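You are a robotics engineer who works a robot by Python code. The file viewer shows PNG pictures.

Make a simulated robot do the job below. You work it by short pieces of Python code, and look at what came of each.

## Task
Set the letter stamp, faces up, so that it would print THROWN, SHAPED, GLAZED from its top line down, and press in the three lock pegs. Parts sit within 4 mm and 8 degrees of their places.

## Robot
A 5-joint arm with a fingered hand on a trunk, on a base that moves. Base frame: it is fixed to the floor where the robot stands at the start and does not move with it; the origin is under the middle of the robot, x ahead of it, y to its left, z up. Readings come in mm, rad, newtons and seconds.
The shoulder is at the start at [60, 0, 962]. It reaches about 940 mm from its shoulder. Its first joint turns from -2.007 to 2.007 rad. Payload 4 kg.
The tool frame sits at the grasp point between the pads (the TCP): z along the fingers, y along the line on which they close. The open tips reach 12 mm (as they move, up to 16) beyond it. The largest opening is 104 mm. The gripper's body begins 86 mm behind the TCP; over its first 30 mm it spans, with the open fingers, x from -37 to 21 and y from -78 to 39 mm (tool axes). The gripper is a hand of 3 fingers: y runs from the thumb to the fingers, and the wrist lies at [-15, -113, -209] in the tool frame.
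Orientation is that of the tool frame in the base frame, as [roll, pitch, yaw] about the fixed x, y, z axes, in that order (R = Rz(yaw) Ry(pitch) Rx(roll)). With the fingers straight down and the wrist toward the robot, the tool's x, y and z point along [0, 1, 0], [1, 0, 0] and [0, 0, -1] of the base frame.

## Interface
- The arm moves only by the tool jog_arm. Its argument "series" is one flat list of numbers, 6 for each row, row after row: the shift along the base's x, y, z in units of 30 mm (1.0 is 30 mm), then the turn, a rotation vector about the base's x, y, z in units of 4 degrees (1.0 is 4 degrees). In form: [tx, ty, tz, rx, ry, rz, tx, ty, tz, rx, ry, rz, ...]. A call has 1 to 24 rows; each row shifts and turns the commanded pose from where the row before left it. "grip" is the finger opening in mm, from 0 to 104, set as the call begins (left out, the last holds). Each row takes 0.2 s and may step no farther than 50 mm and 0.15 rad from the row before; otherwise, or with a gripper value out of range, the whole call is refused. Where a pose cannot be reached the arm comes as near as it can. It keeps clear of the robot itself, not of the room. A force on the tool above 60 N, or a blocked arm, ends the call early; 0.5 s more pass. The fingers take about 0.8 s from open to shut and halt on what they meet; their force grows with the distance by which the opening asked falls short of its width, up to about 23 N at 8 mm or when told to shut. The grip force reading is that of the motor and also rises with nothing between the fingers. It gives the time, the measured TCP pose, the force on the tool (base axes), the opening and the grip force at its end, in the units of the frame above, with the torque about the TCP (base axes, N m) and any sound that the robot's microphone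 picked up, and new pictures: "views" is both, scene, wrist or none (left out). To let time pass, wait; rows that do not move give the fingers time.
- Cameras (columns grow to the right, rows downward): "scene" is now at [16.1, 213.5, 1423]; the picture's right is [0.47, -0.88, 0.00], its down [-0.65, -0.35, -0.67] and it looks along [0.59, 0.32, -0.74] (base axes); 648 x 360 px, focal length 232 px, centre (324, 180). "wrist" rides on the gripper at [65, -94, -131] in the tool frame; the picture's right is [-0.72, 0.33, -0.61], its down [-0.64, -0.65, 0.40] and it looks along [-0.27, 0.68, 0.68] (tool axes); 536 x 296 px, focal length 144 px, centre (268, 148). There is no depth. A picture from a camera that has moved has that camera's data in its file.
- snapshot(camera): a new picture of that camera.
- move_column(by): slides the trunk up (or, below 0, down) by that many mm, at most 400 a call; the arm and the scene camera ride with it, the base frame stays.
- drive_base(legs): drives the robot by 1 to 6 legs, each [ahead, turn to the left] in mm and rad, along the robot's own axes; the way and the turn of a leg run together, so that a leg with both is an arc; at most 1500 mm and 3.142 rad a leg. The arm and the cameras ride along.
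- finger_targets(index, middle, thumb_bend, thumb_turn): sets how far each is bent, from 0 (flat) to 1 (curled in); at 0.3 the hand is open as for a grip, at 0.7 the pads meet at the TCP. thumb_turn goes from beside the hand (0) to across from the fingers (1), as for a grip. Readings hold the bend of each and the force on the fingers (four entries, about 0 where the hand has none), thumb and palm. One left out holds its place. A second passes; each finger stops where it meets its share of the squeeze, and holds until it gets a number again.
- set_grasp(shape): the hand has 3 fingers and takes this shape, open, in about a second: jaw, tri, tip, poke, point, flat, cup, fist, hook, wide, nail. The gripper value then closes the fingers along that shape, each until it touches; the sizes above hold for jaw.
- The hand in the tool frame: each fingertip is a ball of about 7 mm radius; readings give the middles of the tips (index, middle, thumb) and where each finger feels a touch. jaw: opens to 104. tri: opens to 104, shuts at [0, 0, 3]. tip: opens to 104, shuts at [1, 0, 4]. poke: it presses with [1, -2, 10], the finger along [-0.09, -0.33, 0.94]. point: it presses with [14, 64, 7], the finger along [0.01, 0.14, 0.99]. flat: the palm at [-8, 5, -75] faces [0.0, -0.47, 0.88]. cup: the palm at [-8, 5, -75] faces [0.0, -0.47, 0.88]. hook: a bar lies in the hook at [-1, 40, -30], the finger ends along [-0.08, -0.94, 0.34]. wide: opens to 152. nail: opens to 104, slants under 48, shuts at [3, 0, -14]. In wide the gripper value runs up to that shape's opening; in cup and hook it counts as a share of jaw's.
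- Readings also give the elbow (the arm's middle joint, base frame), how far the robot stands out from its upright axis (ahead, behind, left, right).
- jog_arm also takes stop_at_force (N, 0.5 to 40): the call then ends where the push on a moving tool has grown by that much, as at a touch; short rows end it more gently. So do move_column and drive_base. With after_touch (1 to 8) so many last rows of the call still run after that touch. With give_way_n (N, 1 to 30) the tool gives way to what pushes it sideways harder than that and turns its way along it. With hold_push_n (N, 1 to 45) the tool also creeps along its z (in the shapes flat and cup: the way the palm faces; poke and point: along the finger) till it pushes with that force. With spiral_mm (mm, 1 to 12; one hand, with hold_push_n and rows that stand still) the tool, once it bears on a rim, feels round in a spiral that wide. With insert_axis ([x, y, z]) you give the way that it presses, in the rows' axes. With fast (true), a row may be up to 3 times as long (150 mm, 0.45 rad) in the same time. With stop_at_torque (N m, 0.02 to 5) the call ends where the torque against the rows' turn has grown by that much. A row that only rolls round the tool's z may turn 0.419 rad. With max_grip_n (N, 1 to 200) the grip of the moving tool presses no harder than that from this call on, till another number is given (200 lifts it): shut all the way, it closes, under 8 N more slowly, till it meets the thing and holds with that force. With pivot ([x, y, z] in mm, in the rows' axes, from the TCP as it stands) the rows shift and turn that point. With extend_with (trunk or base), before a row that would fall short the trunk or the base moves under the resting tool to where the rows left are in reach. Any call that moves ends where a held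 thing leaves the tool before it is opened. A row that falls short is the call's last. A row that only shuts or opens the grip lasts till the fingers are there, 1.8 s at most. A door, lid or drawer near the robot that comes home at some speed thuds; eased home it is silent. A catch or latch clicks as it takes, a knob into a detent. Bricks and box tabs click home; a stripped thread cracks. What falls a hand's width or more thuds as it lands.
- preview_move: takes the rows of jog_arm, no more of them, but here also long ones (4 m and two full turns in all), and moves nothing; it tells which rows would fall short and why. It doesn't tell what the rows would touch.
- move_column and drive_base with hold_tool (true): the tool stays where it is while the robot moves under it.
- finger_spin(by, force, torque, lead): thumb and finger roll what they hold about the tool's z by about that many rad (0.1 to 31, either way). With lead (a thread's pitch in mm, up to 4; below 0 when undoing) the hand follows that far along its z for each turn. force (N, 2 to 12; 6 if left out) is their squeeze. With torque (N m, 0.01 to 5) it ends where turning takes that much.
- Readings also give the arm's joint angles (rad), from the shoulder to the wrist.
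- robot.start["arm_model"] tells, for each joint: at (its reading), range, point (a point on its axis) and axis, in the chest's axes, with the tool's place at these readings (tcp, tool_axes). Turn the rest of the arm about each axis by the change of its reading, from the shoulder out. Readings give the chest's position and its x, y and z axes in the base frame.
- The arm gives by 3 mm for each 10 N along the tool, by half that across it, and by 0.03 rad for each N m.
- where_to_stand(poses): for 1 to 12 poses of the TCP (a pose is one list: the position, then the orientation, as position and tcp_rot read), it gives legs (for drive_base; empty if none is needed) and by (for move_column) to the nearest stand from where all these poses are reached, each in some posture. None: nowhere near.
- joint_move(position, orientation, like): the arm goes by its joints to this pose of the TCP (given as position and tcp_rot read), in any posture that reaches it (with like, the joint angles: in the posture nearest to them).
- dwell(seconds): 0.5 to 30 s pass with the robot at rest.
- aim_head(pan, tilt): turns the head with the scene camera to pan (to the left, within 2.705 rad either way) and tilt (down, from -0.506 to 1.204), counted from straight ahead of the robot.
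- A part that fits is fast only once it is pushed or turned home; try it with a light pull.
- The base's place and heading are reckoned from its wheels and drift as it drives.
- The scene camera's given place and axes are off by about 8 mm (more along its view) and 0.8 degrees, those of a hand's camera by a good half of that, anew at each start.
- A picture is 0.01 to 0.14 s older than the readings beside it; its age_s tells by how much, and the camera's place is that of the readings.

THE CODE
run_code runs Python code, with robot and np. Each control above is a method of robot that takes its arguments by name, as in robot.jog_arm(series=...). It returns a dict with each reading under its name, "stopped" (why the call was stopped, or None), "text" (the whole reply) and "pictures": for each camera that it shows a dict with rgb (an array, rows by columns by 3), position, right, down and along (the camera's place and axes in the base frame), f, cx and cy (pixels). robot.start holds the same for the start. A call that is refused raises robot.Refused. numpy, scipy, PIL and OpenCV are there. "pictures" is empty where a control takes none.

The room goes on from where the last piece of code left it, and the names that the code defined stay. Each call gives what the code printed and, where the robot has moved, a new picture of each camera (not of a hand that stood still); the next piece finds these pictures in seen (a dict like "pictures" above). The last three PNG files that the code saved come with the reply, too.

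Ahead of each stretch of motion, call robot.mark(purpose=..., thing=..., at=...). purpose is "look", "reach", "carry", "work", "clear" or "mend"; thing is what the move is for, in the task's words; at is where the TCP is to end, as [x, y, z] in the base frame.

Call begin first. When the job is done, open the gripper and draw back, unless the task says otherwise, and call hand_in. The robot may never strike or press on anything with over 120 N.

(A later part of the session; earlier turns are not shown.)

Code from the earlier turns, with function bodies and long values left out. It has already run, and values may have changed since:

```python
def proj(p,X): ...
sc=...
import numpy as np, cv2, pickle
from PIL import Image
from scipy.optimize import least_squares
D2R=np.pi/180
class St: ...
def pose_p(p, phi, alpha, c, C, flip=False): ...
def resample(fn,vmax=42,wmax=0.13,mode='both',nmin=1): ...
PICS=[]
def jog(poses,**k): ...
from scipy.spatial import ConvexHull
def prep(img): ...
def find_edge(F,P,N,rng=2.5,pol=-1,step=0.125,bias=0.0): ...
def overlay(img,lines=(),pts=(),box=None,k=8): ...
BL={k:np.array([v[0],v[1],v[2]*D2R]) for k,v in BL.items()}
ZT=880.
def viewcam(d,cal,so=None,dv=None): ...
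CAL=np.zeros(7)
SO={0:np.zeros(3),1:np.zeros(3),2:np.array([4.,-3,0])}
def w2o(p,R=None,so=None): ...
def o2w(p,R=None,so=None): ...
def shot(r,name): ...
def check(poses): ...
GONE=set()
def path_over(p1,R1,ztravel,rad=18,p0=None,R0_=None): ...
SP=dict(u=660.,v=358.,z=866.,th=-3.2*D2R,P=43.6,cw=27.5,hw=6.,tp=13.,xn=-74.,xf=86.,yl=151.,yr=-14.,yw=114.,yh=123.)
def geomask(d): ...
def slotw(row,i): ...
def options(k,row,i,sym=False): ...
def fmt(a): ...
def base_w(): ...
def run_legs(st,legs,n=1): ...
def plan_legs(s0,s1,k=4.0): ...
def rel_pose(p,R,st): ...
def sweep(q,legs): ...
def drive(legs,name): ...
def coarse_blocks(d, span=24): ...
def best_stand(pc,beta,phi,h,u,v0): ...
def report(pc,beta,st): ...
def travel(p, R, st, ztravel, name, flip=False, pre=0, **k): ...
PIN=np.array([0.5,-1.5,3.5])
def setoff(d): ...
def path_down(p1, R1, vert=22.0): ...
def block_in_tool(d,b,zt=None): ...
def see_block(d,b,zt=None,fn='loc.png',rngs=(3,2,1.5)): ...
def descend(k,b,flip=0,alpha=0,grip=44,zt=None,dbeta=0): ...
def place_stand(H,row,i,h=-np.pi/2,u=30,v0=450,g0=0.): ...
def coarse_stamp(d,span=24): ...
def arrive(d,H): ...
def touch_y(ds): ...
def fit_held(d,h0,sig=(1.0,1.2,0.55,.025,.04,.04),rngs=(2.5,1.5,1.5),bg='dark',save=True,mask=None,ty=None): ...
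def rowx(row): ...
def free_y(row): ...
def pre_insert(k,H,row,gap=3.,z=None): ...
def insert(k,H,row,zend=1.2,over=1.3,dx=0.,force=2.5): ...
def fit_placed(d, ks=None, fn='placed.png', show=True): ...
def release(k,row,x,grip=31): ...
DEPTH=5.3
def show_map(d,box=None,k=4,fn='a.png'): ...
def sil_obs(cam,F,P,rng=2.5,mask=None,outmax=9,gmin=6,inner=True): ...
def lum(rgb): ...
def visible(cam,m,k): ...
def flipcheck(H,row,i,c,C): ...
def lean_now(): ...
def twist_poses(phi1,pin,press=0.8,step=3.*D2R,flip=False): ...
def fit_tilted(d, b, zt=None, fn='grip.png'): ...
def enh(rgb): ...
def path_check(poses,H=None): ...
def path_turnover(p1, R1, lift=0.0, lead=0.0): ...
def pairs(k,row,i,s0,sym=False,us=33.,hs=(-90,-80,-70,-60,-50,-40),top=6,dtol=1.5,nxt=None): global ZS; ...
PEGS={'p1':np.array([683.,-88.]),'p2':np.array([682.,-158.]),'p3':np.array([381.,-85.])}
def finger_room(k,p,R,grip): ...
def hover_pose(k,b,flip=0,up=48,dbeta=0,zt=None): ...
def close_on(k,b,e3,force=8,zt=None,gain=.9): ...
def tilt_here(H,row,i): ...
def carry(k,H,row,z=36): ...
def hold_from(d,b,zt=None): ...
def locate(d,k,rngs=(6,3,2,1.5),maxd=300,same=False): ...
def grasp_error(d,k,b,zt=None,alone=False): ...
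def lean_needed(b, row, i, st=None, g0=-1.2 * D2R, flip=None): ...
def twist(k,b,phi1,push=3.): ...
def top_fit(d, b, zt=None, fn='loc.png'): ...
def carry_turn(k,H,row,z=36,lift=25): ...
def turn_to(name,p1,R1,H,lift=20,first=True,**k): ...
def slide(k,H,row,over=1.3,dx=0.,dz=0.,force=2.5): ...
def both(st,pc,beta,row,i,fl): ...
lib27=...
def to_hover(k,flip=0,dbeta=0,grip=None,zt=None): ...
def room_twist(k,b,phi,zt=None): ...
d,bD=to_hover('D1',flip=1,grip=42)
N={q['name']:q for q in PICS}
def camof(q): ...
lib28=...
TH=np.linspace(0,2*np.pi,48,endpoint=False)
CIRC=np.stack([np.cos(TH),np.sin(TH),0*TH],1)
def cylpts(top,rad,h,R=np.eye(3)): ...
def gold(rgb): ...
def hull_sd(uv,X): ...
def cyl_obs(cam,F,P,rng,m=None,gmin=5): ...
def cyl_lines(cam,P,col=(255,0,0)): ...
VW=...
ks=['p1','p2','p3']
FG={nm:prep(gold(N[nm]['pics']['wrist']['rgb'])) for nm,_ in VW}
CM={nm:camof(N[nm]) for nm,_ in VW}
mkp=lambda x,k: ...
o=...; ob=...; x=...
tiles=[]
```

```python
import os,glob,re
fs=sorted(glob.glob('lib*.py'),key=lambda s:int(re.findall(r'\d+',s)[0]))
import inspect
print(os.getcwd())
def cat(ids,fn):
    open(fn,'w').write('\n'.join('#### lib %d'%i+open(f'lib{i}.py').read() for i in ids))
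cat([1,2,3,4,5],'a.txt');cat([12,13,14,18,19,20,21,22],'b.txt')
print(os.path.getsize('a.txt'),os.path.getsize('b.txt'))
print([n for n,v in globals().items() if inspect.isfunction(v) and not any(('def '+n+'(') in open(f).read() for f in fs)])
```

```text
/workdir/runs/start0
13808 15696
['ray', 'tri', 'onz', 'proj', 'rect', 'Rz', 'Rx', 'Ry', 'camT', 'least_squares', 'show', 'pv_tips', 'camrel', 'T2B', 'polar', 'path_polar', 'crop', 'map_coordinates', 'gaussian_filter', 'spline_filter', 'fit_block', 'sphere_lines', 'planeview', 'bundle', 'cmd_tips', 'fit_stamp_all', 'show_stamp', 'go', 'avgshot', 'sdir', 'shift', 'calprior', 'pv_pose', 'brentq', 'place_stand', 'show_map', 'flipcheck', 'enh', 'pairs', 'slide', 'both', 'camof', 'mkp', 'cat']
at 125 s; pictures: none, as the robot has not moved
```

View /workdir/runs/start0/a.txt

```text
     1	#### lib 1
     2	import numpy as np, cv2, pickle
     3	from PIL import Image
     4	from scipy.spatial.transform import Rotation as Rot
     5	from scipy.optimize import least_squares
     6	def rv(v): return Rot.from_rotvec(v).as_matrix()
     7	def rlog(R): return Rot.from_matrix(R).as_rotvec()
     8	def eul(e): return Rot.from_euler('xyz',e).as_matrix()
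     9	def toeul(R): return Rot.from_matrix(R).as_euler('xyz')
    10	AM=robot.start['arm_model']
    11	JI=[0,1,3,5,6]
    12	Q0=np.array(AM['at'])[JI]; QR=np.array(AM['range'])[JI]
    13	JP=np.array(AM['point'])[JI]; JA=np.array(AM['axis'])[JI]; JA=JA/np.linalg.norm(JA,axis=1)[:,None]
    14	P0=np.array(AM['tcp']); R0=Rot.from_matrix(np.array(AM['tool_axes']).T).as_matrix()
    15	def fk(q,full=False):
    16	    R=np.eye(3);t=np.zeros(3);pts=[]
    17	    for i in range(5):
    18	        pts.append(R@JP[i]+t)
    19	        Ri=rv(JA[i]*(q[i]-Q0[i])); ti=JP[i]-Ri@JP[i]
    20	        t=R@ti+t; R=R@Ri
    21	    if full: return R@P0+t,R@R0,pts
    22	    return R@P0+t,R@R0
    23	AT=R0.T@JA[4]      # roll axis in the tool frame
    24	WT=R0.T@(JP[3]-P0) # wrist point in the tool frame
    25	def chest(r): return np.array(r['chest position'],float),np.array(r['chest axes'],float).T
    26	def tool(r): return np.array(r['position'],float),eul(r['tcp_rot'])
    27	def joints(r): return np.array(r['joint angles'])[JI]
    28	
    29	#### lib 2
    30	RD=np.array([[0,1,0],[1,0,0],[0,0,-1.]]).T
    31	D2R=np.pi/180
    32	def wrap(a): return (a+np.pi)%(2*np.pi)-np.pi
    33	class St: pass
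    34	def ik(p,R,q0):
    35	    f=lambda q:(lambda a,b:np.r_[a-p,300*rlog(b@R.T)])(*fk(q))
    36	    o=least_squares(f,q0,method='lm');return o.x,np.linalg.norm(o.fun)
    37	def cons(p,R,c,C):
    38	    sh=c+C@JP[0]; w=p+R@WT-sh; a=R@AT
    39	    return (w[0]*a[1]-w[1]*a[0])/np.hypot(w[0],w[1])
    40	def pose_b(p,beta,alpha,c,C):
    41	    # pinch heading beta, pitch alpha; solves the lean about the pinch line
    42	    mk=lambda ph:Rz(beta)@Ry(alpha)@Rx(ph)@RD
    43	    o=least_squares(lambda x:[cons(p,mk(x[0]),c,C)],[0.],bounds=(-1.2,1.2))
    44	    return mk(o.x[0]),o.x[0]
    45	def pose_p(p,phi,alpha,c,C,flip=False):
    46	    # lean phi, pitch alpha; solves the pinch heading
    47	    sh=c+C@JP[0]; b0=np.arctan2(*(p-sh)[[1,0]])+(np.pi if flip else 0)
    48	    mk=lambda b:Rz(b)@Ry(alpha)@Rx(phi)@RD
    49	    o=least_squares(lambda x:[cons(p,mk(x[0]),c,C)],[b0])
    50	    return mk(o.x[0]),o.x[0]
    51	def ik_an(p,R,c,C):
    52	    pl=C.T@(p-c);Rl=C.T@R
    53	    w=pl+Rl@WT-JP[1];az=np.arctan2(w[1],w[0]);rr=np.hypot(w[0],w[1])
    54	    u0=JP[2]-JP[1];f0=JP[3]-JP[2];L1=np.linalg.norm(u0);L2=np.linalg.norm(f0)
    55	    e1=np.arctan2(u0[2],np.hypot(u0[0],u0[1]));e2=np.arctan2(f0[2],np.hypot(f0[0],f0[1]))
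    56	    d=np.hypot(rr,w[2])
    57	    if d>L1+L2-1e-6: return None
    58	    a1=np.arctan2(w[2],rr)+np.arccos((L1**2+d*d-L2**2)/(2*L1*d)); a2=np.arctan2(w[2],rr)-np.arccos((L2**2+d*d-L1**2)/(2*L2*d))
    59	    a=Rl@AT; ea=np.arctan2(a[2],a[0]*np.cos(az)+a[1]*np.sin(az)); ea0=np.arctan2(JA[4][2],np.hypot(JA[4][0],JA[4][1]))
    60	    q=np.array([-az,Q0[1]+e1-a1,0,0,0]);q[2]=Q0[2]+(e2-a2)-(q[1]-Q0[1]);q[3]=Q0[3]+wrap(ea0-ea)-(e2-a2)
    61	    _,R5=fk(q); q[4]=rlog(R5.T@Rl)@AT
    62	    return q
    63	def ease(n,mode='both'):
    64	    t=np.arange(1,n+1)/n
    65	    if n<3 or mode=='none': return t
    66	    v=np.ones(n)
    67	    k=min(3,n//2)
    68	    ramp=np.arange(1,k+1)/(k+1)
    69	    if mode in('both','in'): v[:k]=ramp
    70	    if mode in('both','out'): v[-k:]=np.minimum(v[-k:],ramp[::-1])
    71	    return np.cumsum(v)/v.sum()
    72	def torows(p0,R0_,poses):
    73	    rows=[]
    74	    for p,R in poses:
    75	        rows.append(np.r_[(p-p0)/30,rlog(R@R0_.T)/(4*D2R)]);p0,R0_=p,R
    76	    return np.array(rows)
    77	def resample(fn,vmax=42,wmax=0.13,mode='both',nmin=1):
    78	    ss=np.linspace(0,1,121);P=[fn(x) for x in ss]
    79	    d=[max(np.linalg.norm(P[i+1][0]-P[i][0])/vmax,np.linalg.norm(rlog(P[i+1][1]@P[i][1].T))/wmax,1e-9) for i in range(120)]
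    80	    L=np.r_[0,np.cumsum(d)]
    81	    n=max(nmin,int(np.ceil(L[-1])))
    82	    while np.diff(np.r_[0,ease(n,mode)]).max()*L[-1]>1.0: n+=1
    83	    return [fn(np.interp(e*L[-1],L,ss)) for e in ease(n,mode)]
    84	def fkw(q,c,C):
    85	    p,R=fk(q);return c+C@p,C@R
    86	PICS=[]
    87	def upd(r,reset=False):
    88	    St.r=r
    89	    St.c,St.C=chest(r)
    90	    if reset: St.p,St.R=fkw(joints(r),St.c,St.C)
    91	    return r
    92	def keep(r,name,pics=None):
    93	    pics=pics if pics is not None else r['pictures']
    94	    d=dict(name=name,r={k:v for k,v in r.items() if k not in('pictures','text')},pics=dict(pics),cmd=(St.p.copy(),St.R.copy()),stand=St.stand)
    95	    PICS.append(d);return d
    96	def jog(poses,**k):
    97	    rows=torows(St.p,St.R,poses)
    98	    for i in range(0,len(rows),24):
    99	        kk=dict(k)
   100	        if i+24<len(rows): kk.pop('views',None)
   101	        r=robot.jog_arm(series=[float(x) for x in rows[i:i+24].ravel()],**kk)
   102	        short=r['stopped'] is not None or 'short' in r['text']
   103	        St.p,St.R=poses[min(i+24,len(rows))-1]
   104	        upd(r,reset=short)
   105	        if short:
   106	            print('!!',r['stopped'],[l for l in r['text'].split('\n') if 'short' in l or 'stop' in l]);break
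   107	    return r
   108	def err():
   109	    p,R=tool(St.r);pf,Rf=fkw(joints(St.r),St.c,St.C)
   110	    print('read-cmd',(p-St.p).round(1),(rlog(R@St.R.T)).round(4),'fk-cmd',(pf-St.p).round(1),rlog(Rf@St.R.T).round(4))
   111	
   112	#### lib 3
   113	from scipy.ndimage import map_coordinates, gaussian_filter
   114	from scipy.spatial import ConvexHull
   115	CT0=np.array([64.6,-94.0,-131.3]); 
   116	CR0=Rot.from_matrix(np.array([[-0.7195,-0.6405,-0.2687],[0.3257,-0.6530,0.6837],[-0.6131,0.4045,0.6786]])).as_matrix()
   117	def fused(d):
   118	    r=d['r'];c,C=chest(r);p1,R1=tool(r);p2,R2=fkw(joints(r),c,C)
   119	    ps=[p1,p2];Rs=[R1,R2]
   120	    if 'wrist' in d['pics']:
   121	        W=d['pics']['wrist'];Rc=Rot.from_matrix(np.stack([W['right'],W['down'],W['along']],1)).as_matrix()
   122	        Rs.append(Rc@CR0.T);R=Rot.from_matrix(Rs).mean().as_matrix();ps.append(W['position']-R@CT0)
   123	    R=Rot.from_matrix(Rs).mean().as_matrix()
   124	    return np.mean(ps,0),R,ps,Rs
   125	def mkcam(p,R,ct,cr,img=None,f=144.2,cx=268.,cy=148.):
   126	    Rc=R@cr
   127	    return dict(position=p+R@ct,right=Rc[:,0],down=Rc[:,1],along=Rc[:,2],f=f,cx=cx,cy=cy,rgb=img)
   128	SG=np.array([[a,b,c] for a in(-1,1) for b in(-1,1) for c in(-1,0)],float)
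   129	def boxpts(ctop,R,dims):
   130	    return ctop+(SG*np.array([dims[0]/2,dims[1]/2,dims[2]]))@R.T
   131	def sil_edges(cam,P):
   132	    uv=proj(cam,P);h=ConvexHull(uv).vertices
   133	    return [(h[i],h[(i+1)%len(h)]) for i in range(len(h))],uv
   134	def samp(img,pts): return map_coordinates(img,[pts[...,1]-.5,pts[...,0]-.5],order=3,mode='nearest',prefilter=False)
   135	from scipy.ndimage import spline_filter
   136	def prep(img): return spline_filter(img.astype(float),order=3,mode='nearest')
   137	def find_edge(F,P,N,rng=2.5,pol=-1,step=0.125,bias=0.0):
   138	    ts=np.arange(-rng-.5,rng+.5+1e-6,step);T=np.stack([-N[:,1],N[:,0]],1)
   139	    pr=sum(samp(F,P[:,None]+ts[None,:,None]*N[:,None]+k*T[:,None]) for k in(-.5,0,.5))/3
   140	    k=int(round(.5/step));g=(pr[:,2*k:]-pr[:,:-2*k]);tt=ts[k:-k]
   141	    g=np.abs(g) if pol is None else g*np.reshape(pol,(-1,1))
   142	    i=np.argmax(g*(1-bias*(tt/rng)**2),1);ok=(i>0)&(i<len(tt)-1);i=np.clip(i,1,len(tt)-2);a=np.arange(len(P))
   143	    for _ in range(4):
   144	        i=np.clip(i+(g[a,np.minimum(i+1,len(tt)-1)]>g[a,i]).astype(int)-(g[a,i-1]>g[a,i]).astype(int),1,len(tt)-2)
   145	    y0,y1,y2=g[a,i-1],g[a,i],g[a,i+1];den=y0-2*y1+y2
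   146	    off=np.clip(np.where(den<-1e-9,.5*(y0-y2)/np.minimum(den,-1e-9),0),-1,1)
   147	    t=tt[i]+off*step
   148	    return P+t[:,None]*N,y1,ok
   149	def blockness(rgb):
   150	    im=rgb.astype(float);return im[...,2]-0.6*im[...,0]
   151	def sil_obs(cam,F,P,rng=2.5,mask=None,outmax=9,gmin=6):
   152	    E,uv=sil_edges(cam,P);out=[]
   153	    cen=uv.mean(0)
   154	    for a,b in E:
   155	        L=np.linalg.norm(uv[b]-uv[a])
   156	        if L<4.0: continue
   157	        t=(uv[b]-uv[a])/L;n=np.array([t[1],-t[0]]);n=n*np.sign(n@(uv[a]-cen))
   158	        ss=np.linspace(1.6,L-1.6,max(2,int(L-2.2)));Q=uv[a]+ss[:,None]*t;N=np.tile(n,(len(ss),1))
   159	        X,g,ok=find_edge(F,Q,N,rng)
   160	        ok&=(g>gmin)&(X[:,0]>3)&(X[:,0]<F.shape[1]-3)&(X[:,1]>3)&(X[:,1]<F.shape[0]-3)
   161	        if outmax is not None: ok&=samp(F,X+2.2*N)<outmax
   162	        if mask is not None: ok&=~mask[np.clip(X[:,1].astype(int),0,F.shape[0]-1),np.clip(X[:,0].astype(int),0,F.shape[1]-1)]
   163	        for x in X[ok]: out.append((a,b,x[0],x[1],np.sign(n@np.array([t[1],-t[0]]))))
   164	    return np.array(out).reshape(-1,5)
   165	def edge_res(uv,ob):
   166	    a=uv[ob[:,0].astype(int)];b=uv[ob[:,1].astype(int)];t=b-a;t/=np.linalg.norm(t,axis=1)[:,None]
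   167	    return ob[:,4]*((ob[:,2]-a[:,0])*t[:,1]-(ob[:,3]-a[:,1])*t[:,0])
   168	def handmask(rgb):
   169	    im=gaussian_filter(rgb.astype(float),(0.7,0.7,0))
   170	    m=(im[...,2]>0.985*im[...,0])
   171	    m[:,:225]=False;m[:100]=False
   172	    m=cv2.morphologyEx(m.astype(np.uint8),cv2.MORPH_CLOSE,np.ones((5,5),np.uint8))
   173	    n,lab=cv2.connectedComponents(m)
   174	    m=np.isin(lab,[l for l in {lab[200,450],lab[150,370],lab[180,310]} if l>0]).astype(np.uint8)
   175	    return cv2.dilate(m,np.ones((5,5),np.uint8))>0
   176	def overlay(img,lines=(),pts=(),box=None,k=8):
   177	    x0,y0,x1,y1=box;x0=max(0,int(x0));y0=max(0,int(y0));x1=min(img.shape[1],int(x1));y1=min(img.shape[0],int(y1))
   178	    o=crop(img,x0,y0,x1,y1,k).copy();tr=lambda p:tuple(np.round(((np.asarray(p)-[x0,y0])*k-.5)*16).astype(int).tolist())
   179	    for l in lines:
   180	        cv2.line(o,tr(l[0]),tr(l[1]),l[2] if len(l)>2 else (255,0,0),1,cv2.LINE_AA,4)
   181	    for p in pts: cv2.circle(o,tr(p),24,(0,90,255),-1,cv2.LINE_AA,4)
   182	    return o
   183	BE=[(a,b) for a in range(8) for b in range(a+1,8) if (SG[a]!=SG[b]).sum()==1]
   184	def boxlines(cam,P,col=(255,0,0)):
   185	    E,uv=sil_edges(cam,P);return [(uv[a],uv[b],col) for a,b in E]+[(uv[a],uv[b],col) for a,b in BE if SG[a,2]==0 and SG[b,2]==0]
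   186	
   187	#### lib 4
   188	from scipy.sparse import lil_matrix
   189	def corr(o):  # odometry (table axes) -> world; turn about a point mid table
   190	    R=Rz(o[2]);c0=np.array([600.,200.,0]);return R,c0-R@c0+np.r_[o[:2],0]
   191	def viewcam(d,cal,so=None,dv=None):
   192	    if 'fp' not in d: d['fp']=fused(d)[:2]
   193	    p,R=d['fp'];p=RT@p;R=RT@R
   194	    if dv is not None: p=p+dv[:3];R=rv(dv[3:])@R
   195	    if so is not None:
   196	        Rs,ts=corr(so);p=Rs@p+ts;R=Rs@R
   197	    return mkcam(p,R,CT0+cal[:3],rv(cal[3:6])@CR0,d['pics']['wrist']['rgb'],f=144.2*(1+cal[6]))
   198	def getF(d):
   199	    if 'F' not in d:
   200	        rgb=d['pics']['wrist']['rgb'];d['F']=prep(blockness(rgb));d['m']=handmask(rgb)
   201	    return d['F'],d['m']
   202	
   203	#### lib 5
   204	PIN=np.array([0.3,-0.5,4.0])   # middle between the two tips, tool frame
   205	def w2o(p,R=None,so=None):
   206	    Rs,ts=corr(SO[St.stand] if so is None else so);q=RT.T@(Rs.T@(np.asarray(p,float)-ts))
   207	    return q if R is None else (q,RT.T@Rs.T@R)
   208	def o2w(p,R=None,so=None):
   209	    Rs,ts=corr(SO[St.stand] if so is None else so);q=Rs@(RT@np.asarray(p,float))+ts
   210	    return q if R is None else (q,Rs@RT@R)
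   211	def b2o(b): return b+TA-SO[St.stand][2]
   212	def pinch_pose(pc,beta,alpha=0):
   213	    # pc: pinch middle (odometry frame)
   214	    p=pc+[0,0,4.]
   215	    for i in range(3):
   216	        R,ph=pose_b(p,beta,alpha,St.c,St.C);p=pc-R@PIN
   217	    return p,R,ph
   218	def project(p,R):
   219	    q,_=ik(St.C.T@(p-St.c),St.C.T@R,joints(St.r));return fkw(q,St.c,St.C)
   220	def sync(d):
   221	    p,R=fused(d)[:2];d['fp']=(p,R)
   222	    # keep the measured position, take the nearest orientation that the joints allow
   223	    w=p+R@WT-(St.c+St.C@JP[0]);ax=np.array([0,0,1.])
   224	    g=lambda v:cons(p,rv(v)@R,St.c,St.C)
   225	    J=np.array([(g(np.eye(3)[i]*1e-4)-g(np.zeros(3)))/1e-4 for i in range(3)])
   226	    St.p,St.R=p.copy(),rv(-g(np.zeros(3))*J/(J@J))@R
   227	def shot(r,name):
   228	    pics=dict(r.get('pictures') or {})
   229	    if 'wrist' not in pics: pics['wrist']=robot.snapshot(camera='wrist')['pictures']['wrist']
   230	    d=keep(r,name,pics);d['dv']=np.zeros(6);d['use']=[];sync(d);return d
   231	def fixR(p,R,axis):
   232	    o=least_squares(lambda x:[cons(p,rv(axis*x[0])@R,St.c,St.C)],[0.]);return rv(axis*o.x[0])@R
   233	def path_line(p1,R1,p0=None,R0_=None):
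   234	    p0=St.p.copy() if p0 is None else p0;R0_=St.R.copy() if R0_ is None else R0_
   235	    w=rlog(R1@R0_.T)
   236	    def fn(t):
   237	        p=p0+(p1-p0)*t;R=rv(w*t)@R0_
   238	        return p,fixR(p,R,np.array([0,0,1.]))
   239	    return fn
   240	def path_joint(p1,R1,p0=None,R0_=None):
   241	    p0=St.p if p0 is None else p0;R0_=St.R if R0_ is None else R0_
   242	    q0=ik_an(p0,R0_,St.c,St.C);q1=ik_an(p1,R1,St.c,St.C)
   243	    return lambda t:fkw(q0+(q1-q0)*t,St.c,St.C)
   244	def check(poses):
   245	    rows=torows(St.p,St.R,poses)[:24];t=robot.preview_move(series=rows.ravel().tolist())['text']
   246	    ok='every row is in reach' in t
   247	    if not ok: print(t)
   248	    return ok
   249	def visible(cam,m,k):
   250	    b=BL[k];X=np.r_[b[:2],ZT-10];uv=proj(cam,X)
   251	    return (X-cam['position'])@cam['along']>30 and 8<uv[0]<528 and 8<uv[1]<288 and not m[int(uv[1]),int(uv[0])]
   252	GONE=set()
   253	def locate(d,k,rngs=(6,3,2,1.5),maxd=300):
   254	    # refit this stand's odometry offset on the blocks in sight, then block k alone
   255	    F,m=getF(d);so=SO[d['stand']].copy();dv=np.zeros(6)
   256	    cam=viewcam(d,CAL,so)
   257	    ks=[j for j in BL if j not in GONE and visible(cam,m,j) and np.linalg.norm(np.r_[BL[j][:2],ZT]-cam['position'])<maxd and (j in GOOD or j==k)]
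   258	    for rng in rngs:
   259	        cam=viewcam(d,CAL,so,dv);obs=[(boxpts(np.r_[BL[j][:2],ZT],Rz(BL[j][2]),DIM),j) for j in ks];obs=[(P,sil_obs(cam,F,P,rng,m),j) for P,j in obs];obs=[o for o in obs if len(o[1])>8]
   260	        so0=so.copy()
   261	        def f(x):
   262	            c=viewcam(d,CAL,x[:3],np.r_[0,0,x[3:6],0])
   263	            return np.r_[np.concatenate([edge_res(proj(c,P),ob)-BIAS for P,ob,j in obs]),(x[:3]-so0)*[.02,.02,20],x[3:6]/[.6,.001,.001]*.5]
   264	        o=least_squares(f,np.r_[so,dv[2:5]],loss='soft_l1',f_scale=.3,x_scale=[1,1,.005,1,.002,.002]);so=o.x[:3];dv=np.r_[0,0,o.x[3:6],0]
   265	    SO[d['stand']]=so;d['dv']=dv;d['use']=[o_[2] for o_ in obs]
   266	    cam=viewcam(d,CAL,so,dv);b,ob,e=fit_block(cam,F,BL[k],ZT,DIM+[.2,.2,.1],m,rngs=(3,2,1.5))
   267	    L=sum([boxlines(cam,P,(0,160,0)) for P,_,j in obs if j!=k],[])
   268	    if b is not None: L+=boxlines(cam,boxpts(np.r_[b[:2],ZT],Rz(b[2]),DIM))
   269	    uv=proj(cam,np.r_[BL[k][:2],ZT])
   270	    Image.fromarray(overlay(d['pics']['wrist']['rgb'],L,[],(uv[0]-70,uv[1]-65,uv[0]+70,uv[1]+45),6)).save('loc.png')
   271	    print('stand offset',so.round(4),'dz',dv[2].round(2),'rms',np.sqrt(np.mean(o.fun**2)).round(2),d['use'])
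   272	    if b is not None: print(k,'fit',b[:2].round(1),round(b[2]/D2R,1),'n',len(ob),'rms',round(e,2),'map',BL[k][:2].round(1),round(BL[k][2]/D2R,1))
   273	    return b
   274	
```

View /workdir/runs/start0/b.txt

```text
     1	#### lib 12
     2	from scipy.optimize import brentq
     3	ZS=1120.
     4	def vchest(st,zs=None): return np.array([st[0],st[1],ZS if zs is None else zs]),Rz(st[2])
     5	def armpts(q,c,C):
     6	    p,R,pts=fk(q,True);P=[c+C@x for x in pts];p=c+C@p;R=C@R;out=[]
     7	    for a,b,r in((P[1],P[2],75),(P[2],P[3],62),(P[3],p+R@[-8,-20,-86],52)):
     8	        out+=[np.r_[a+(b-a)*t,r] for t in np.linspace(0,1,8)]
     9	    out+=[np.r_[p+R@CT0,28],np.r_[p+R@[0,25,-50],35],np.r_[p,30]]
    10	    return np.array(out)
    11	def clearance(q,c,C):
    12	    A=armpts(q,c,C)
    13	    dpost=np.hypot(np.maximum(420-A[:,0],0),np.maximum(615-A[:,1],0))
    14	    return min((826-A[:,0]-A[:,3]).min(),(A[:,1]+490-A[:,3]).min(),(dpost-A[:,3]).min())
    15	def okq(q,qmax=100):
    16	    return q is not None and q[0]>-qmax*D2R and bool(np.all(q>QR[:,0]+.03)&np.all(q<QR[:,1]-.02)) and q[2]>0.5
    17	def lean(pc,beta,st,alpha=0,zs=None):
    18	    c,C=vchest(st,zs)
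    19	    def mk(ph):
    20	        R=Rz(beta)@Ry(alpha)@Rx(ph)@RD;return pc-R@PIN,R
    21	    f=lambda ph:cons(*mk(ph),c,C)
    22	    if f(-.9)*f(.9)>0: return None
    23	    ph=brentq(f,-.9,.9,xtol=1e-4);return (*mk(ph),ph)
    24	def evalpose(pc,beta,st,alpha=0,up=45):
    25	    o=lean(pc,beta,st,alpha)
    26	    if o is None: return None
    27	    c,C=vchest(st);q=ik_an(o[0],o[1],c,C);q2=ik_an(o[0]+[0,0,up],o[1],c,C)
    28	    if not(okq(q) and okq(q2)): return None
    29	    return o[2],q,clearance(q,c,C)
    30	def slotw(row,i): return s2w(SP,[(2-row)*SP['P'],9.5+19*i,16.])
    31	def cands(pc,beta,US=20.,alpha=0):
    32	    out=[]
    33	    for h,du in[(-90,0),(-75,0),(-60,0),(-45,0),(-30,0),(-15,0),(0,0),(0,30),(0,55),(15,0),(30,0)]:
    34	        for v in np.arange(-130,900,15.):
    35	            st=(US+du,v,h*D2R);e=evalpose(pc,beta,st,alpha)
    36	            if e is not None and e[2]>12 and abs(e[0])<35*D2R: out.append((st,*e))
    37	    return out
    38	def dcost(a,b):
    39	    if abs(a[1]-b[1])<1 and abs(a[0]-b[0])<1: return abs(a[2]-b[2])/.6+(1 if abs(a[2]-b[2])>.01 else 0)
    40	    return 2+abs(a[1]-b[1])/250+(abs(a[2]+np.pi/2)+abs(b[2]+np.pi/2))/.6+(abs(a[2]+np.pi/2)>.01)+(abs(b[2]+np.pi/2)>.01)+1.5*((a[0]>21)+(b[0]>21))
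    41	def options(k,row,i,sym=False):
    42	    b=BL[k];out=[]
    43	    for fp in(0,1):
    44	        A=cands(np.r_[b[:2],ZT-5],b[2]+fp*np.pi)
    45	        for fs in((0,1) if sym else (0,)):
    46	            B=cands(slotw(row,i),SP['th']+(fp+fs)*np.pi)
    47	            for a in A:
    48	                for c_ in B:
    49	                    dphi=a[1]-c_[1]
    50	                    if abs(dphi)<1.5*D2R:
    51	                        cost=dcost(a[0],c_[0])+3*(a[1]/(25*D2R))**4+sum(3*(abs(x[2][4])>1.5)+8*max(0,.75-x[2][2])+max(0,40-x[3])/10 for x in(a,c_))
    52	                        out.append((cost,a,c_,fp,fs))
    53	    return sorted(out,key=lambda o:o[0])
    54	def fmt(a): return 'st(%.0f,%.0f,%.0f) phi %.0f q %s clr %.0f'%(a[0][0],a[0][1],a[0][2]/D2R,a[1]/D2R,a[2].round(2),a[3])
    55	
    56	#### lib 13
    57	def base_w():
    58	    c,C=o2w(St.c,St.C);return np.array([c[0],c[1],np.arctan2(C[1,0],C[0,0])])
    59	def run_legs(st,legs,n=1):
    60	    st=np.array(st,float);out=[]
    61	    for d_,a in legs:
    62	        for i in range(n):
    63	            dd,aa=d_/n,a/n;ch=dd*np.sinc(aa/2/np.pi)
    64	            st=st+[ch*np.cos(st[2]+aa/2),ch*np.sin(st[2]+aa/2),aa];out.append(st)
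    65	    return np.array(out)
    66	def plan_legs(s0,s1,k=4.0):
    67	    sg=1. if s1[1]<s0[1] else -1.;dist=np.hypot(*(np.array(s1[:2])-s0[:2]))
    68	    d1=sg*min(max(k*abs(s0[2]+np.pi/2)/D2R,60),.4*dist);d3=sg*min(max(k*abs(s1[2]+np.pi/2)/D2R,60),.4*dist)
    69	    mk=lambda x:[[d1,x[0]],[x[1],0.],[d3,s1[2]-s0[2]-x[0]]]
    70	    o=least_squares(lambda x:run_legs(s0,mk(x))[-1][:2]-s1[:2],[-np.pi/2-s0[2],sg*dist*.5],x_scale=[.01,10])
    71	    return [[float(a),float(b)] for a,b in mk(o.x)]
    72	def rel_pose(p,R,st):
    73	    c,C=vchest(st,St.c[2]);return St.c+St.C@(C.T@(p-c)),St.C@C.T@R
    74	def sweep(q,legs):
    75	    P=run_legs(base_w(),legs,10)
    76	    return min(clearance(q,*vchest(s_,St.c[2])) for s_ in P),P[:,0].min(),P[:,0].max(),P[:,1].min()
    77	def drive(legs,name):
    78	    r=robot.drive_base(legs=legs);so=SO[St.stand].copy();St.stand+=1;SO[St.stand]=so;upd(r,True)
    79	    if r['stopped'] or 'short' in r['text']: print('!!',r['text'])
    80	    d=shot(r,name);print('base',(base_w()/[1,1,D2R]).round(1),'t',r['time_s']);return d
    81	def coarse_blocks(d,span=24):
    82	    # shift search of the block map over the picture
    83	    F0=blockness(d['pics']['wrist']['rgb']);m=geomask(d);cam=viewcam(d,CAL,SO[d['stand']])
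    84	    ks=[j for j in BL if j not in GONE and visible(cam,m,j) and np.linalg.norm(np.r_[BL[j][:2],ZT]-cam['position'])<330]
    85	    th=np.linspace(0,2*np.pi,12,endpoint=False);g=np.stack([np.cos(th),np.sin(th),0*th],1)
    86	    Pin=np.concatenate([np.r_[BL[j][:2],ZT-10]+g*7 for j in ks]);Pout=np.concatenate([np.r_[BL[j][:2],ZT-10]+g*27 for j in ks])
    87	    Fc=np.clip(F0,0,20);Fc[m]=np.nan;best=(-1e9,0,0)
    88	    def val(P):
    89	        uv=proj(cam,P);ok=(uv[:,0]>0)&(uv[:,0]<535)&(uv[:,1]>0)&(uv[:,1]<295);return np.nanmean(Fc[uv[ok,1].astype(int),uv[ok,0].astype(int)])
    90	    for a in np.arange(-span,span+1,2.):
    91	        for b in np.arange(-span,span+1,2.):
    92	            v=val(Pin+[a,b,0])-.5*val(Pout+[a,b,0])
    93	            if v>best[0]: best=(v,a,b)
    94	    SO[d['stand']]=SO[d['stand']]-[best[1],best[2],0];print('coarse',np.round(best,1))
    95	def best_stand(pc,beta,phi,h,u,v0):
    96	    f=lambda v:lean(pc,beta,(u,v,h),zs=St.c[2])[2]-phi
    97	    return np.array([u,brentq(f,v0-130,v0+130),h])
    98	def report(pc,beta,st):
    99	    p,R,ph=lean(pc,beta,st,zs=St.c[2]);c,C=vchest(st,St.c[2]);q=ik_an(p,R,c,C)
   100	    print('stand',(np.array(st)/[1,1,D2R]).round(1),'lean',round(ph/D2R,1),'q',None if q is None else q.round(2),'clear',None if q is None else round(clearance(q,c,C)));return p,R,ph
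   101	def travel(p,R,st,ztravel,name,flip=False,pre=0,**k):
   102	    # shape the arm for world pose p,R at stand st, then drive there
   103	    pr,Rr=rel_pose(p,R,st);q=ik_an(pr,Rr,St.c,St.C);legs=plan_legs(base_w(),st);sw=sweep(q,legs)
   104	    print('legs',np.round(legs,3).tolist(),'sweep',np.round(sw,0))
   105	    poses=[(St.p.copy(),St.R.copy())]*pre+resample(path_over(pr,Rr,ztravel,rad=12),vmax=36)
   106	    assert sw[0]>10 and sw[2]<45 and sw[3]>-142 and check(poses)
   107	    r=jog(poses,**k);assert r['stopped'] is None
   108	    return drive(legs,name)
   109	
   110	#### lib 14
   111	PIN=np.array([0.5,-1.5,3.5]);DEPTH=4.5
   112	def setoff(d): St.off=St.p-w2o(toolw(d)[0])
   113	def path_down(p1,R1,vert=22.):
   114	    # curve that ends going straight down
   115	    p0=St.p.copy();R0_=St.R.copy();w=rlog(R1@R0_.T);h=p0[2]-p1[2];vert=min(vert,max(h-4,1.))
   116	    M=p1+[0,0,vert];Cn=p1+[0,0,vert+.65*(h-vert)]
   117	    pts=np.array([(1-t)**2*p0+2*t*(1-t)*Cn+t*t*M for t in np.linspace(0,1,20)]+[p1])
   118	    L=np.r_[0,np.cumsum(np.linalg.norm(np.diff(pts,axis=0),axis=1)+1e-9)]
   119	    def fn(t):
   120	        p=np.array([np.interp(t*L[-1],L,pts[:,i]) for i in range(3)]);s_=min(1,t*L[-1]/L[-2]);s_=1-(1-s_)**2
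   121	        return p,fixR(p,rv(w*s_)@R0_,np.array([0,0,1.]))
   122	    return fn
   123	def block_in_tool(d,b,zt=None):
   124	    p,R=toolw(d);Rb=R.T@Rz(b[2]);top=R.T@(np.r_[b[:2],ZT if zt is None else zt]-p)
   125	    return top,Rb
   126	def see_block(d,b,zt=None,fn='loc.png',rngs=(3,2,1.5)):
   127	    zt=ZT if zt is None else zt
   128	    cam=viewcam(d,CAL,SO[d['stand']],d['dv']);F,m=getF(d)
   129	    b2,ob,e=fit_block(cam,F,b,zt,DIM,m,rngs=rngs)
   130	    if b2 is None: print('no fit');b2=b
   131	    ct=toolcam();tips=np.array(d['r']['fingertips'])
   132	    Image.fromarray(overlay(d['pics']['wrist']['rgb'],boxlines(cam,boxpts(np.r_[b2[:2],zt],Rz(b2[2]),DIM))+sphere_lines(ct,tips[0],7,(0,255,0))+sphere_lines(ct,tips[2],7,(0,255,0)),ob[:,2:4],(220,135,310,225),7)).save(fn)
   133	    return b2,len(ob),e
   134	def descend(k,b,flip=0,alpha=0,grip=44,zt=None,dbeta=0):
   135	    zt=ZT if zt is None else zt
   136	    d=PICS[-1];setoff(d)
   137	    p,R,ph=pinch_pose(w2o(np.r_[b[:2],zt-DEPTH])+St.off,b2o(b[2])+flip*np.pi+dbeta,alpha)
   138	    poses=resample(path_down(p,R),vmax=24);assert check(poses)
   139	    r=jog(poses,grip=grip,views='wrist');assert r['stopped'] is None;err()
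   140	    dz=d['dv'][2];d=shot(r,k+'_down');d['dv'][2]=.5*dz
   141	    return d
   142	def grasp_error(d,k,b,zt=None,alone=False):
   143	    zt=ZT if zt is None else zt
   144	    if not alone:
   145	        b2=locate(d,k,rngs=(3,2,1.5),maxd=260);b=b if b2 is None else b2
   146	    b,n,e=see_block(d,b,zt);p,R=toolw(d)
   147	    e3=np.r_[b[:2],zt-DEPTH]-(p+R@PIN);y=R[:,1]
   148	    print('pinch error (along, across, up)',(Rz(-np.arctan2(y[1],y[0]))@e3).round(2),'yaw',round(wrap(2*(b[2]-np.arctan2(y[1],y[0])))/2/D2R,1),'n',n,'rms',round(e,2))
   149	    return b,e3
   150	def close_on(k,b,e3,force=8,zt=None,gain=1.0):
   151	    e=RT.T@e3*gain;p=St.p+e;poses=[(p,fixR(p,St.R,St.R[:,1]))]
   152	    if np.linalg.norm(e)<0.9: poses=[(St.p.copy(),St.R.copy())]
   153	    dz=PICS[-1]['dv'][2]
   154	    r=jog(poses,grip=0,max_grip_n=force,views='wrist');d=shot(r,k+'_grip');d['dv'][2]=.5*dz
   155	    print('width',r['width'],'forces',r['finger forces'],'touch',r.get('touch'),'F',r['wrist_force'])
   156	    return d
   157	def hold_from(d,b,zt=None):
   158	    b,n,e=see_block(d,b,zt,'grip.png');top,Rb=block_in_tool(d,b,zt)
   159	    print('top in tool',top.round(2),'n',n,'rms',round(e,2),'axes',(Rot.from_matrix(RD.T@Rb.T@np.eye(3)).as_rotvec()*0+Rb[:,0]).round(3))
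   160	    return (top+Rb@[0,0,-DIM[2]],Rb)
   161	
   162	#### lib 18
   163	def sil_obs(cam,F,P,rng=2.5,mask=None,outmax=9,gmin=6,inner=True):
   164	    E,uv=sil_edges(cam,P);out=[];cen=uv.mean(0)
   165	    def line(a,b,Fi,pol,gm,om,rg):
   166	        L=np.linalg.norm(uv[b]-uv[a])
   167	        if L<4.0: return
   168	        t=(uv[b]-uv[a])/L;n=np.array([t[1],-t[0]]);n=n*np.sign(n@(uv[a]-(cen if om!='in' else uv[1::2].mean(0))))
   169	        ss=np.linspace(1.6,L-1.6,max(2,int(L-2.2)));Q=uv[a]+ss[:,None]*t;N=np.tile(n,(len(ss),1))
   170	        X,g,ok=find_edge(Fi,Q,N,rg,pol=pol)
   171	        ok&=(g>gm)&(X[:,0]>3)&(X[:,0]<F.shape[1]-3)&(X[:,1]>3)&(X[:,1]<F.shape[0]-3)
   172	        if om not in(None,'in'): ok&=samp(F,X+2.2*N)<om
   173	        if mask is not None: ok&=~mask[np.clip(X[:,1].astype(int),0,F.shape[0]-1),np.clip(X[:,0].astype(int),0,F.shape[1]-1)]
   174	        if om=='in' and ok.sum()<4: return
   175	        for x in X[ok]: out.append((a,b,x[0],x[1],np.sign(n@np.array([t[1],-t[0]]))))
   176	    for a,b in E:
   177	        if a%2==0 and b%2==0:   # a bottom edge: how wide is its side face?
   178	            t=uv[b]-uv[a];t=t/np.linalg.norm(t);w=abs(np.cross(np.r_[t,0],np.r_[(uv[a+1]+uv[b+1])/2-uv[a],0])[2])
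   179	            if w<0.7: line(a+1,b+1,F,-1,gmin,outmax,rng);continue
   180	            if inner and rng<=2.0 and cam.get('rgb') is not None and w>2.0:
   181	                if 'LUM' not in cam: cam['LUM']=lum(cam['rgb'])
   182	                line(a+1,b+1,cam['LUM'],-1,14,'in',1.3)
   183	            if w<3.0 and outmax is not None and outmax<50: continue
   184	        line(a,b,F,-1,gmin,outmax,rng)
   185	    return np.array(out).reshape(-1,5)
   186	_LUM={}
   187	def lum(rgb):
   188	    if id(rgb) not in _LUM: _LUM[id(rgb)]=(rgb,prep(rgb.astype(float).mean(2)))
   189	    return _LUM[id(rgb)][1]
   190	
   191	#### lib 19
   192	def lean_now():
   193	    y=St.R[:,1];al=-np.arcsin(y[2]);b0=np.arctan2(y[1],y[0]);M=(Rz(b0)@Ry(al)).T@St.R@RD.T
   194	    return np.arctan2(M[2,1],M[1,1]),al,b0
   195	def twist_poses(phi1,pin,press=0.8,step=3.*D2R,flip=False):
   196	    ph0,al,b0=lean_now();pc=St.p+St.R@pin-[0,0,press];n=int(np.ceil(abs(phi1-ph0)/step));poses=[(St.p-[0,0,press],St.R.copy())]
   197	    for t in ease(n+1 if n>3 else n):
   198	        p=poses[-1][0]
   199	        for i in range(3):
   200	            R,_=pose_p(p,ph0+(phi1-ph0)*t,al,St.c,St.C,flip);p=pc-R@pin
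   201	        poses.append((p,R))
   202	    return poses
   203	def fit_tilted(d,b,zt=None,fn='grip.png'):
   204	    # block on the board, free to lean about its own long axis
   205	    zt=ZT if zt is None else zt;cam=viewcam(d,CAL,SO[d['stand']],d['dv']);F,m=getF(d)
   206	    def mk(x):
   207	        R=Rz(x[2])@Rx(x[3]);bot=np.r_[x[:2],zt-DIM[2]+abs(np.sin(x[3]))*9.5];return bot,R
   208	    P=lambda x:boxpts(mk(x)[0]+mk(x)[1]@[0,0,DIM[2]],mk(x)[1],DIM)
   209	    x=np.r_[b,0.];x0=x.copy()
   210	    for rng in(3,2,1.5,1.5):
   211	        ob=sil_obs(cam,F,P(x),rng,m)
   212	        o=least_squares(lambda z:np.r_[edge_res(proj(cam,P(z)),ob),(z-x0)*[.1,.1,3,2]],x,loss='soft_l1',f_scale=.3,x_scale=[1,1,.05,.05]);x=o.x
   213	    print('block',x[:2].round(1),'yaw',round(x[2]/D2R,1),'lean',round(x[3]/D2R,1),'n',len(ob),'rms',np.sqrt(np.mean(o.fun**2)).round(2))
   214	    Image.fromarray(overlay(d['pics']['wrist']['rgb'],boxlines(cam,P(x)),ob[:,2:4],(225,140,305,220),9)).save(fn)
   215	    p,R=toolw(d);bot,Rb=mk(x);return x,(R.T@(bot-p),R.T@Rb)
   216	
   217	#### lib 20
   218	def path_check(poses,H=None):
   219	    c,C=o2w(St.c,St.C);out=[]
   220	    for p,R in poses:
   221	        q=ik_an(p,R,St.c,St.C);pts=np.array([[0,20,11],[0,-20,11],[-9,41,-12],[0,36,9],[0,-36,9],CT0+[15,0,20]],float)
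   222	        if H is not None: pts=np.r_[pts,heldpts(H)]
   223	        out.append((clearance(q,c,C),(p+pts@R.T)[:,2].min(),*o2w(p)[:2],*q))
   224	    return np.array(out)
   225	def path_turnover(p1,R1,lift=0.,lead=0.):
   226	    # joint-wise turn of the wrist; the TCP keeps to a gentle line, raised by lift mid way
   227	    p0=St.p.copy();q0=ik_an(p0,St.R,St.c,St.C);q1=ik_an(p1,R1,St.c,St.C);e0=q0[1:4].sum();e1=q1[1:4].sum()
   228	    last=[q0.copy()]
   229	    def fn(t):
   230	        s_=np.clip((t-lead)/(1-lead),0,1)
   231	        if lead: s_=s_*s_*(3-2*s_)*.5+.5*s_
   232	        p=p0+(p1-p0)*s_+[0,0,lift*np.sin(np.pi*t**(.6 if lead else 1))];e=e0+(e1-e0)*s_;ro=q0[4]+(q1[4]-q0[4])*s_
   233	        g=(q0+(q1-q0)*s_)[:3];mk=lambda x:np.r_[x,e-x[1]-x[2],ro]
   234	        o=least_squares(lambda x:fkw(mk(x),St.c,St.C)[0]-p,g,method='lm')
   235	        return fkw(mk(o.x),St.c,St.C)
   236	    return fn
   237	
   238	#### lib 21
   239	PEGS={'p1':np.array([683.,-88.]),'p2':np.array([682.,-158.]),'p3':np.array([381.,-85.])}
   240	def finger_room(k,p,R,grip):
   241	    hw=(grip+15.5)/2;sl=np.tan(np.radians(14+(44-grip)*.4));S=[]
   242	    for z in(0,5,10,15,22):
   243	        S+=[(0.5,hw-.5+z*sl*.8,4-z,7+z*.08),(0,-hw-.5-z*sl,3-z,7.3+z*.12)]
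   244	    S+=[(-9,30,-21,9.5),(-9,15,-22,8.5)]
   245	    S=np.array(S);X=p+S[:,:3]@R.T;out=[]
   246	    for j,b_ in BL.items():
   247	        if j in GONE or j==k: continue
   248	        L=(X-np.r_[b_[:2],ZT+1.5-11.5])@Rz(b_[2]);dd=np.linalg.norm(np.maximum(np.abs(L)-[13,9.5,11.5],0),axis=1)-S[:,3];out.append((dd.min(),j))
   249	    for j,c_ in PEGS.items():
   250	        dd=np.hypot(np.maximum(np.linalg.norm(X[:,:2]-c_,axis=1)-8,0),np.maximum(X[:,2]-900,0))-S[:,3];out.append((dd.min(),j))
   251	    return [(round(float(a),1),j) for a,j in sorted(out)[:3]]
   252	def hover_pose(k,b,flip=0,up=48,dbeta=0,zt=None):
   253	    zt=ZT if zt is None else zt
   254	    pc=np.r_[b[:2],zt-DEPTH];p,R,ph=lean(pc,b[2]+flip*np.pi+dbeta,base_w(),zs=St.c[2])
   255	    print('lean',round(ph/D2R,1),'room',{g:finger_room(k,p,R,g) for g in(36,44)})
   256	    ph_=p-R[:,2]*up/abs(R[2,2]) if ph>0 else p+[0,0,up]
   257	    po,Ro=w2o(ph_,R);return po,fixR(po,Ro,Ro[:,1])
   258	
   259	#### lib 22
   260	def close_on(k,b,e3,force=8,zt=None,gain=.9):
   261	    e=RT.T@e3*gain;p=St.p+e;poses=[(p,fixR(p,St.R,St.R[:,1]))]
   262	    if np.linalg.norm(e)<0.9: poses=[(St.p.copy(),St.R.copy())]
   263	    else: poses=poses*3
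   264	    dz=PICS[-1]['dv'][2]
   265	    r=jog(poses,grip=0,max_grip_n=force,views='wrist')
   266	    if not r.get('touch') or min(r['finger forces'][0],r['finger forces'][4])<.6*force: r=upd(robot.jog_arm(series=[0]*6,grip=0,views='wrist'))
   267	    d=shot(r,k+'_grip');d['dv'][2]=.7*dz
   268	    print('t',r['time_s'],'width',r['width'],'forces',r['finger forces'],'touch',r.get('touch'),'F',r['wrist_force'])
   269	    return d
   270	def hold_from(d,b,zt=None):
   271	    b2,n,e=see_block(d,b,zt,'grip.png');b2=b2.copy();dy=wrap(b2[2]-b[2]);b2[2]=b[2]+.5*dy
   272	    top,Rb=block_in_tool(d,b2,zt)
   273	    print('top in tool',top.round(2),'n',n,'rms',round(e,2),'yaw change',round(dy/D2R,1),'axis',Rb[:,0].round(3))
   274	    return (top+Rb@[0,0,-DIM[2]],Rb)
   275	def tilt_here(H,row,i):
   276	    St.off=np.zeros(3);p,R,g=slot_pose(H,rowx(row),9.5+19*i,0);q=ik_an(p,R,St.c,St.C)
   277	    print('tilt at place',round(g/D2R,1),'q',None if q is None else (q.round(2),round(clearance(q,*o2w(St.c,St.C)))));return g
   278	def carry(k,H,row,z=36):
   279	    GONE.add(k);St.off=np.zeros(3)
   280	    p1,R1,g=slot_pose(H,rowx(row),free_y(row)+9.5+5,z)
   281	    robot.mark(purpose='carry',thing='letter '+k[0],at=(p1-[0,0,z]).round().tolist())
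   282	    poses=resample(path_over(p1,R1,p1[2]+8,rad=14),vmax=42);A=path_check(poses,H)
   283	    assert check(poses) and A[:,0].min()>15
   284	    r=jog(poses,views='wrist');assert r['stopped'] is None
   285	    d=shot(r,k+'_above');arrive(d,H);return d
   286	
```

```python
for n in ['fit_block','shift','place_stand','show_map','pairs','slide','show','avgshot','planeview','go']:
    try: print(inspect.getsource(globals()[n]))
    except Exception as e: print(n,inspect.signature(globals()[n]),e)
d=PICS[-1];print(d['name'] if 'name' in d else d.keys());print(d['r']['text'])
Image.fromarray(d['pics']['wrist']['rgb']).resize((1072,592),Image.LANCZOS).save('w.png')
```

```text
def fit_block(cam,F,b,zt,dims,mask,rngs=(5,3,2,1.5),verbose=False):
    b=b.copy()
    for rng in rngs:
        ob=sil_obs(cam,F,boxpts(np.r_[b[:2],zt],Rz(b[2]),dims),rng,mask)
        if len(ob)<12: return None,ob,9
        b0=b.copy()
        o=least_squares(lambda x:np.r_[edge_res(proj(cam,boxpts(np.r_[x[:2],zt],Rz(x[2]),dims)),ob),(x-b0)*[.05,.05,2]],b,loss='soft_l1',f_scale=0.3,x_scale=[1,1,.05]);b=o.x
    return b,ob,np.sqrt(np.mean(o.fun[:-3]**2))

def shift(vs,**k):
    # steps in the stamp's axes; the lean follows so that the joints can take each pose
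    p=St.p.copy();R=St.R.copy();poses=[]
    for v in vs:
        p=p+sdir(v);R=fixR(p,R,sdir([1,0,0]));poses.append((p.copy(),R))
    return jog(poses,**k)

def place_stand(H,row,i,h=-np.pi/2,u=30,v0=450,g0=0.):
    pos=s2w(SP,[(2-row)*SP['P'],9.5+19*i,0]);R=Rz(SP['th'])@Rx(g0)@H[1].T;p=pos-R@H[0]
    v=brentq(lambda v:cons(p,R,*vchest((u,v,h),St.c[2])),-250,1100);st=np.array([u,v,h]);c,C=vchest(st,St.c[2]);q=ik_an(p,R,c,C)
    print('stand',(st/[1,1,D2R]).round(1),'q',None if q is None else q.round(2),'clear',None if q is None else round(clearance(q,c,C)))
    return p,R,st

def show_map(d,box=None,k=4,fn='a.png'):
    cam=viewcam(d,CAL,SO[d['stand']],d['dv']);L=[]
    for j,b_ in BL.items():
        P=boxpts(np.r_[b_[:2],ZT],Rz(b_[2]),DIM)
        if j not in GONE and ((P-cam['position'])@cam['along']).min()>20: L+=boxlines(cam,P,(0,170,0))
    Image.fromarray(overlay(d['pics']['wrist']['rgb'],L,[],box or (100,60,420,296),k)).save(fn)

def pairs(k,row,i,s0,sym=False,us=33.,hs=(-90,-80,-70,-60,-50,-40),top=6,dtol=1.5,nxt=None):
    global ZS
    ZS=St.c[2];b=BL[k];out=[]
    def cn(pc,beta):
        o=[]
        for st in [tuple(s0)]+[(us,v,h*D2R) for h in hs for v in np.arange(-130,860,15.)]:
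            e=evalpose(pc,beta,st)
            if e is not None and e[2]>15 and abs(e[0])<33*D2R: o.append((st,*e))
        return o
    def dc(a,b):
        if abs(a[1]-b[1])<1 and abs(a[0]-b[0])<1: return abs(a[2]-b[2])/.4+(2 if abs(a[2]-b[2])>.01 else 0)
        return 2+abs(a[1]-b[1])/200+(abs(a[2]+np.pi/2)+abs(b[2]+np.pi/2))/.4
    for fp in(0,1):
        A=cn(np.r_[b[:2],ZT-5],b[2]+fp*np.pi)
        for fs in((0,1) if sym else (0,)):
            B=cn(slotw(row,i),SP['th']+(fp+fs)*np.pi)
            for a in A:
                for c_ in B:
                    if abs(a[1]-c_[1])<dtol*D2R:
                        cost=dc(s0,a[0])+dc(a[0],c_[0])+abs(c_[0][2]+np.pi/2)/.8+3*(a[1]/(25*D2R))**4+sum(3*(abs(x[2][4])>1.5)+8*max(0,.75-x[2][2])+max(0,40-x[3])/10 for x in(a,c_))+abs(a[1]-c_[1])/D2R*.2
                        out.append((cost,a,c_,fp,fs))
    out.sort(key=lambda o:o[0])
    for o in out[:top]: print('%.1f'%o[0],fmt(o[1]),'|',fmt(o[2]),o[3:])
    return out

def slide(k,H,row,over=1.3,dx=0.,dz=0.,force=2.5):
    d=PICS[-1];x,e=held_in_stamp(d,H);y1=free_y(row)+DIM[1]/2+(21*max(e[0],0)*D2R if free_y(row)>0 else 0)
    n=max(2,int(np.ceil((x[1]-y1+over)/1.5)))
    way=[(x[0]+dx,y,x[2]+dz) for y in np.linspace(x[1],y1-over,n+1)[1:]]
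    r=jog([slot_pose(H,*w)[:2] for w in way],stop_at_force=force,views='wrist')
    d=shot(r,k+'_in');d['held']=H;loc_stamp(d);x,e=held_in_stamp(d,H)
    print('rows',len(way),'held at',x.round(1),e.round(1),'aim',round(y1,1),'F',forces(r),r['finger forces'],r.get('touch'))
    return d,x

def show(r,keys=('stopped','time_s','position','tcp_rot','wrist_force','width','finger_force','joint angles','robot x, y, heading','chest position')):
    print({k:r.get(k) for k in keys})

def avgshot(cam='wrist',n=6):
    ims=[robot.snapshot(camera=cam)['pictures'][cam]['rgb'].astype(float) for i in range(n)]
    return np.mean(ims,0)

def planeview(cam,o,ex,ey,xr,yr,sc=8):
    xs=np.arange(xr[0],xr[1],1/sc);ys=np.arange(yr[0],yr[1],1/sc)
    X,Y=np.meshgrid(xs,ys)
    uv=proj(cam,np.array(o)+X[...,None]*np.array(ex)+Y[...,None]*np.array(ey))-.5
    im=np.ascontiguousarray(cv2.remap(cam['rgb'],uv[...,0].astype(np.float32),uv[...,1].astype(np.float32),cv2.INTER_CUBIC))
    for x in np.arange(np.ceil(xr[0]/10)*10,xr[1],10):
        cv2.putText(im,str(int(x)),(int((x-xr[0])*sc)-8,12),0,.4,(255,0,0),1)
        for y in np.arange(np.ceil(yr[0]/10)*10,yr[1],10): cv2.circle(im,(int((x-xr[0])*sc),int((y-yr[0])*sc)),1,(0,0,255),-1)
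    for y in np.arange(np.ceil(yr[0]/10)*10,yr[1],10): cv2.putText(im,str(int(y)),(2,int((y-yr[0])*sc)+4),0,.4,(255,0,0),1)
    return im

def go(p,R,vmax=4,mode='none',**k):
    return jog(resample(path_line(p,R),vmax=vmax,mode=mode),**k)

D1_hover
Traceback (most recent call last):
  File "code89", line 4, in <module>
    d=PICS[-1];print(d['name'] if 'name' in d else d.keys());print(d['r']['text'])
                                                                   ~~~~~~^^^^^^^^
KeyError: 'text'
at 125 s; pictures: none, as the robot has not moved
```

```python
d=PICS[-1];print(d['r'])
Image.fromarray(d['pics']['wrist']['rgb']).resize((1072,592),Image.LANCZOS).save('w.png')
PEGS.update({'p1':np.array([679.9,-88.8]),'p2':np.array([679.9,-155.6]),'p3':np.array([377.1,-84.6])})
src=inspect.getsource(finger_room).replace('X[:,2]-900','X[:,2]-890');exec(src)
print(bD,bD[2]/D2R,base_w()/[1,1,D2R],St.c)
print({k:(v[:2].round(1).tolist(),round(v[2]/D2R,1)) for k,v in BL.items() if k not in GONE})
hover_pose('D1',bD,1);room_twist('D1',bD,18*D2R)
for h in(-30,-25,-20,-15):
    report(slotw(3,5),SP['th']+np.pi,np.array([34,345,h*D2R]))
sc=robot.snapshot(camera='scene')['pictures']['scene']['rgb'];Image.fromarray(sc).resize((1296,720),Image.LANCZOS).save('s.png')
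```

```text
{'stopped': None, 'time_s': 125.1, 'position': [642.4, 219.9, 926.7], 'tcp_rot': [-3.134, 0.105, 1.568], 'wrist_force': [0.0, -0.6, 0.7], 'moment': [0.0, 0.02, 0.01], 'width': 42.8, 'finger_force': 0.1, 'shape': 'tip', 'bend': [0.54, 0.93, 0.54, 1.0], 'finger forces': [0.1, 0.1, 0.1, 0.1, 0.0, 0.0], 'fingertips': [[-0.2, 27.8, 3.3], [-9.0, -4.2, -47.6], [0.1, -29.0, 3.1]], 'joint angles': [-0.29, 0.871, 0.0, 1.393, 0.0, 0.232, -0.173], 'elbow': [238.8, 270.4, 1334.7], "joints allow a turn about the tool's z of": [0.0, 0.0], 'trunk travel left (down, up)': [-658.0, 332.0], 'robot x, y, heading': [-100.5, 330.3, -0.436], 'stands out': [768.0, 286.0, 326.0, 326.0], 'chest position': [-98.7, 333.1, 1145.1], 'chest axes': [[0.908, -0.419, -0.0001], [0.419, 0.908, -0.0001], [0.0001, 0.0001, 1.0]], 'head pan, tilt': [1.3, 1.201]}
Traceback (most recent call last):
  File "code90", line 4, in <module>
    src=inspect.getsource(finger_room).replace('X[:,2]-900','X[:,2]-890');exec(src)
        ~~~~~~~~~~~~~~~~~^^^^^^^^^^^^^
OSError: could not get source code
at 125 s; pictures: w.png
```

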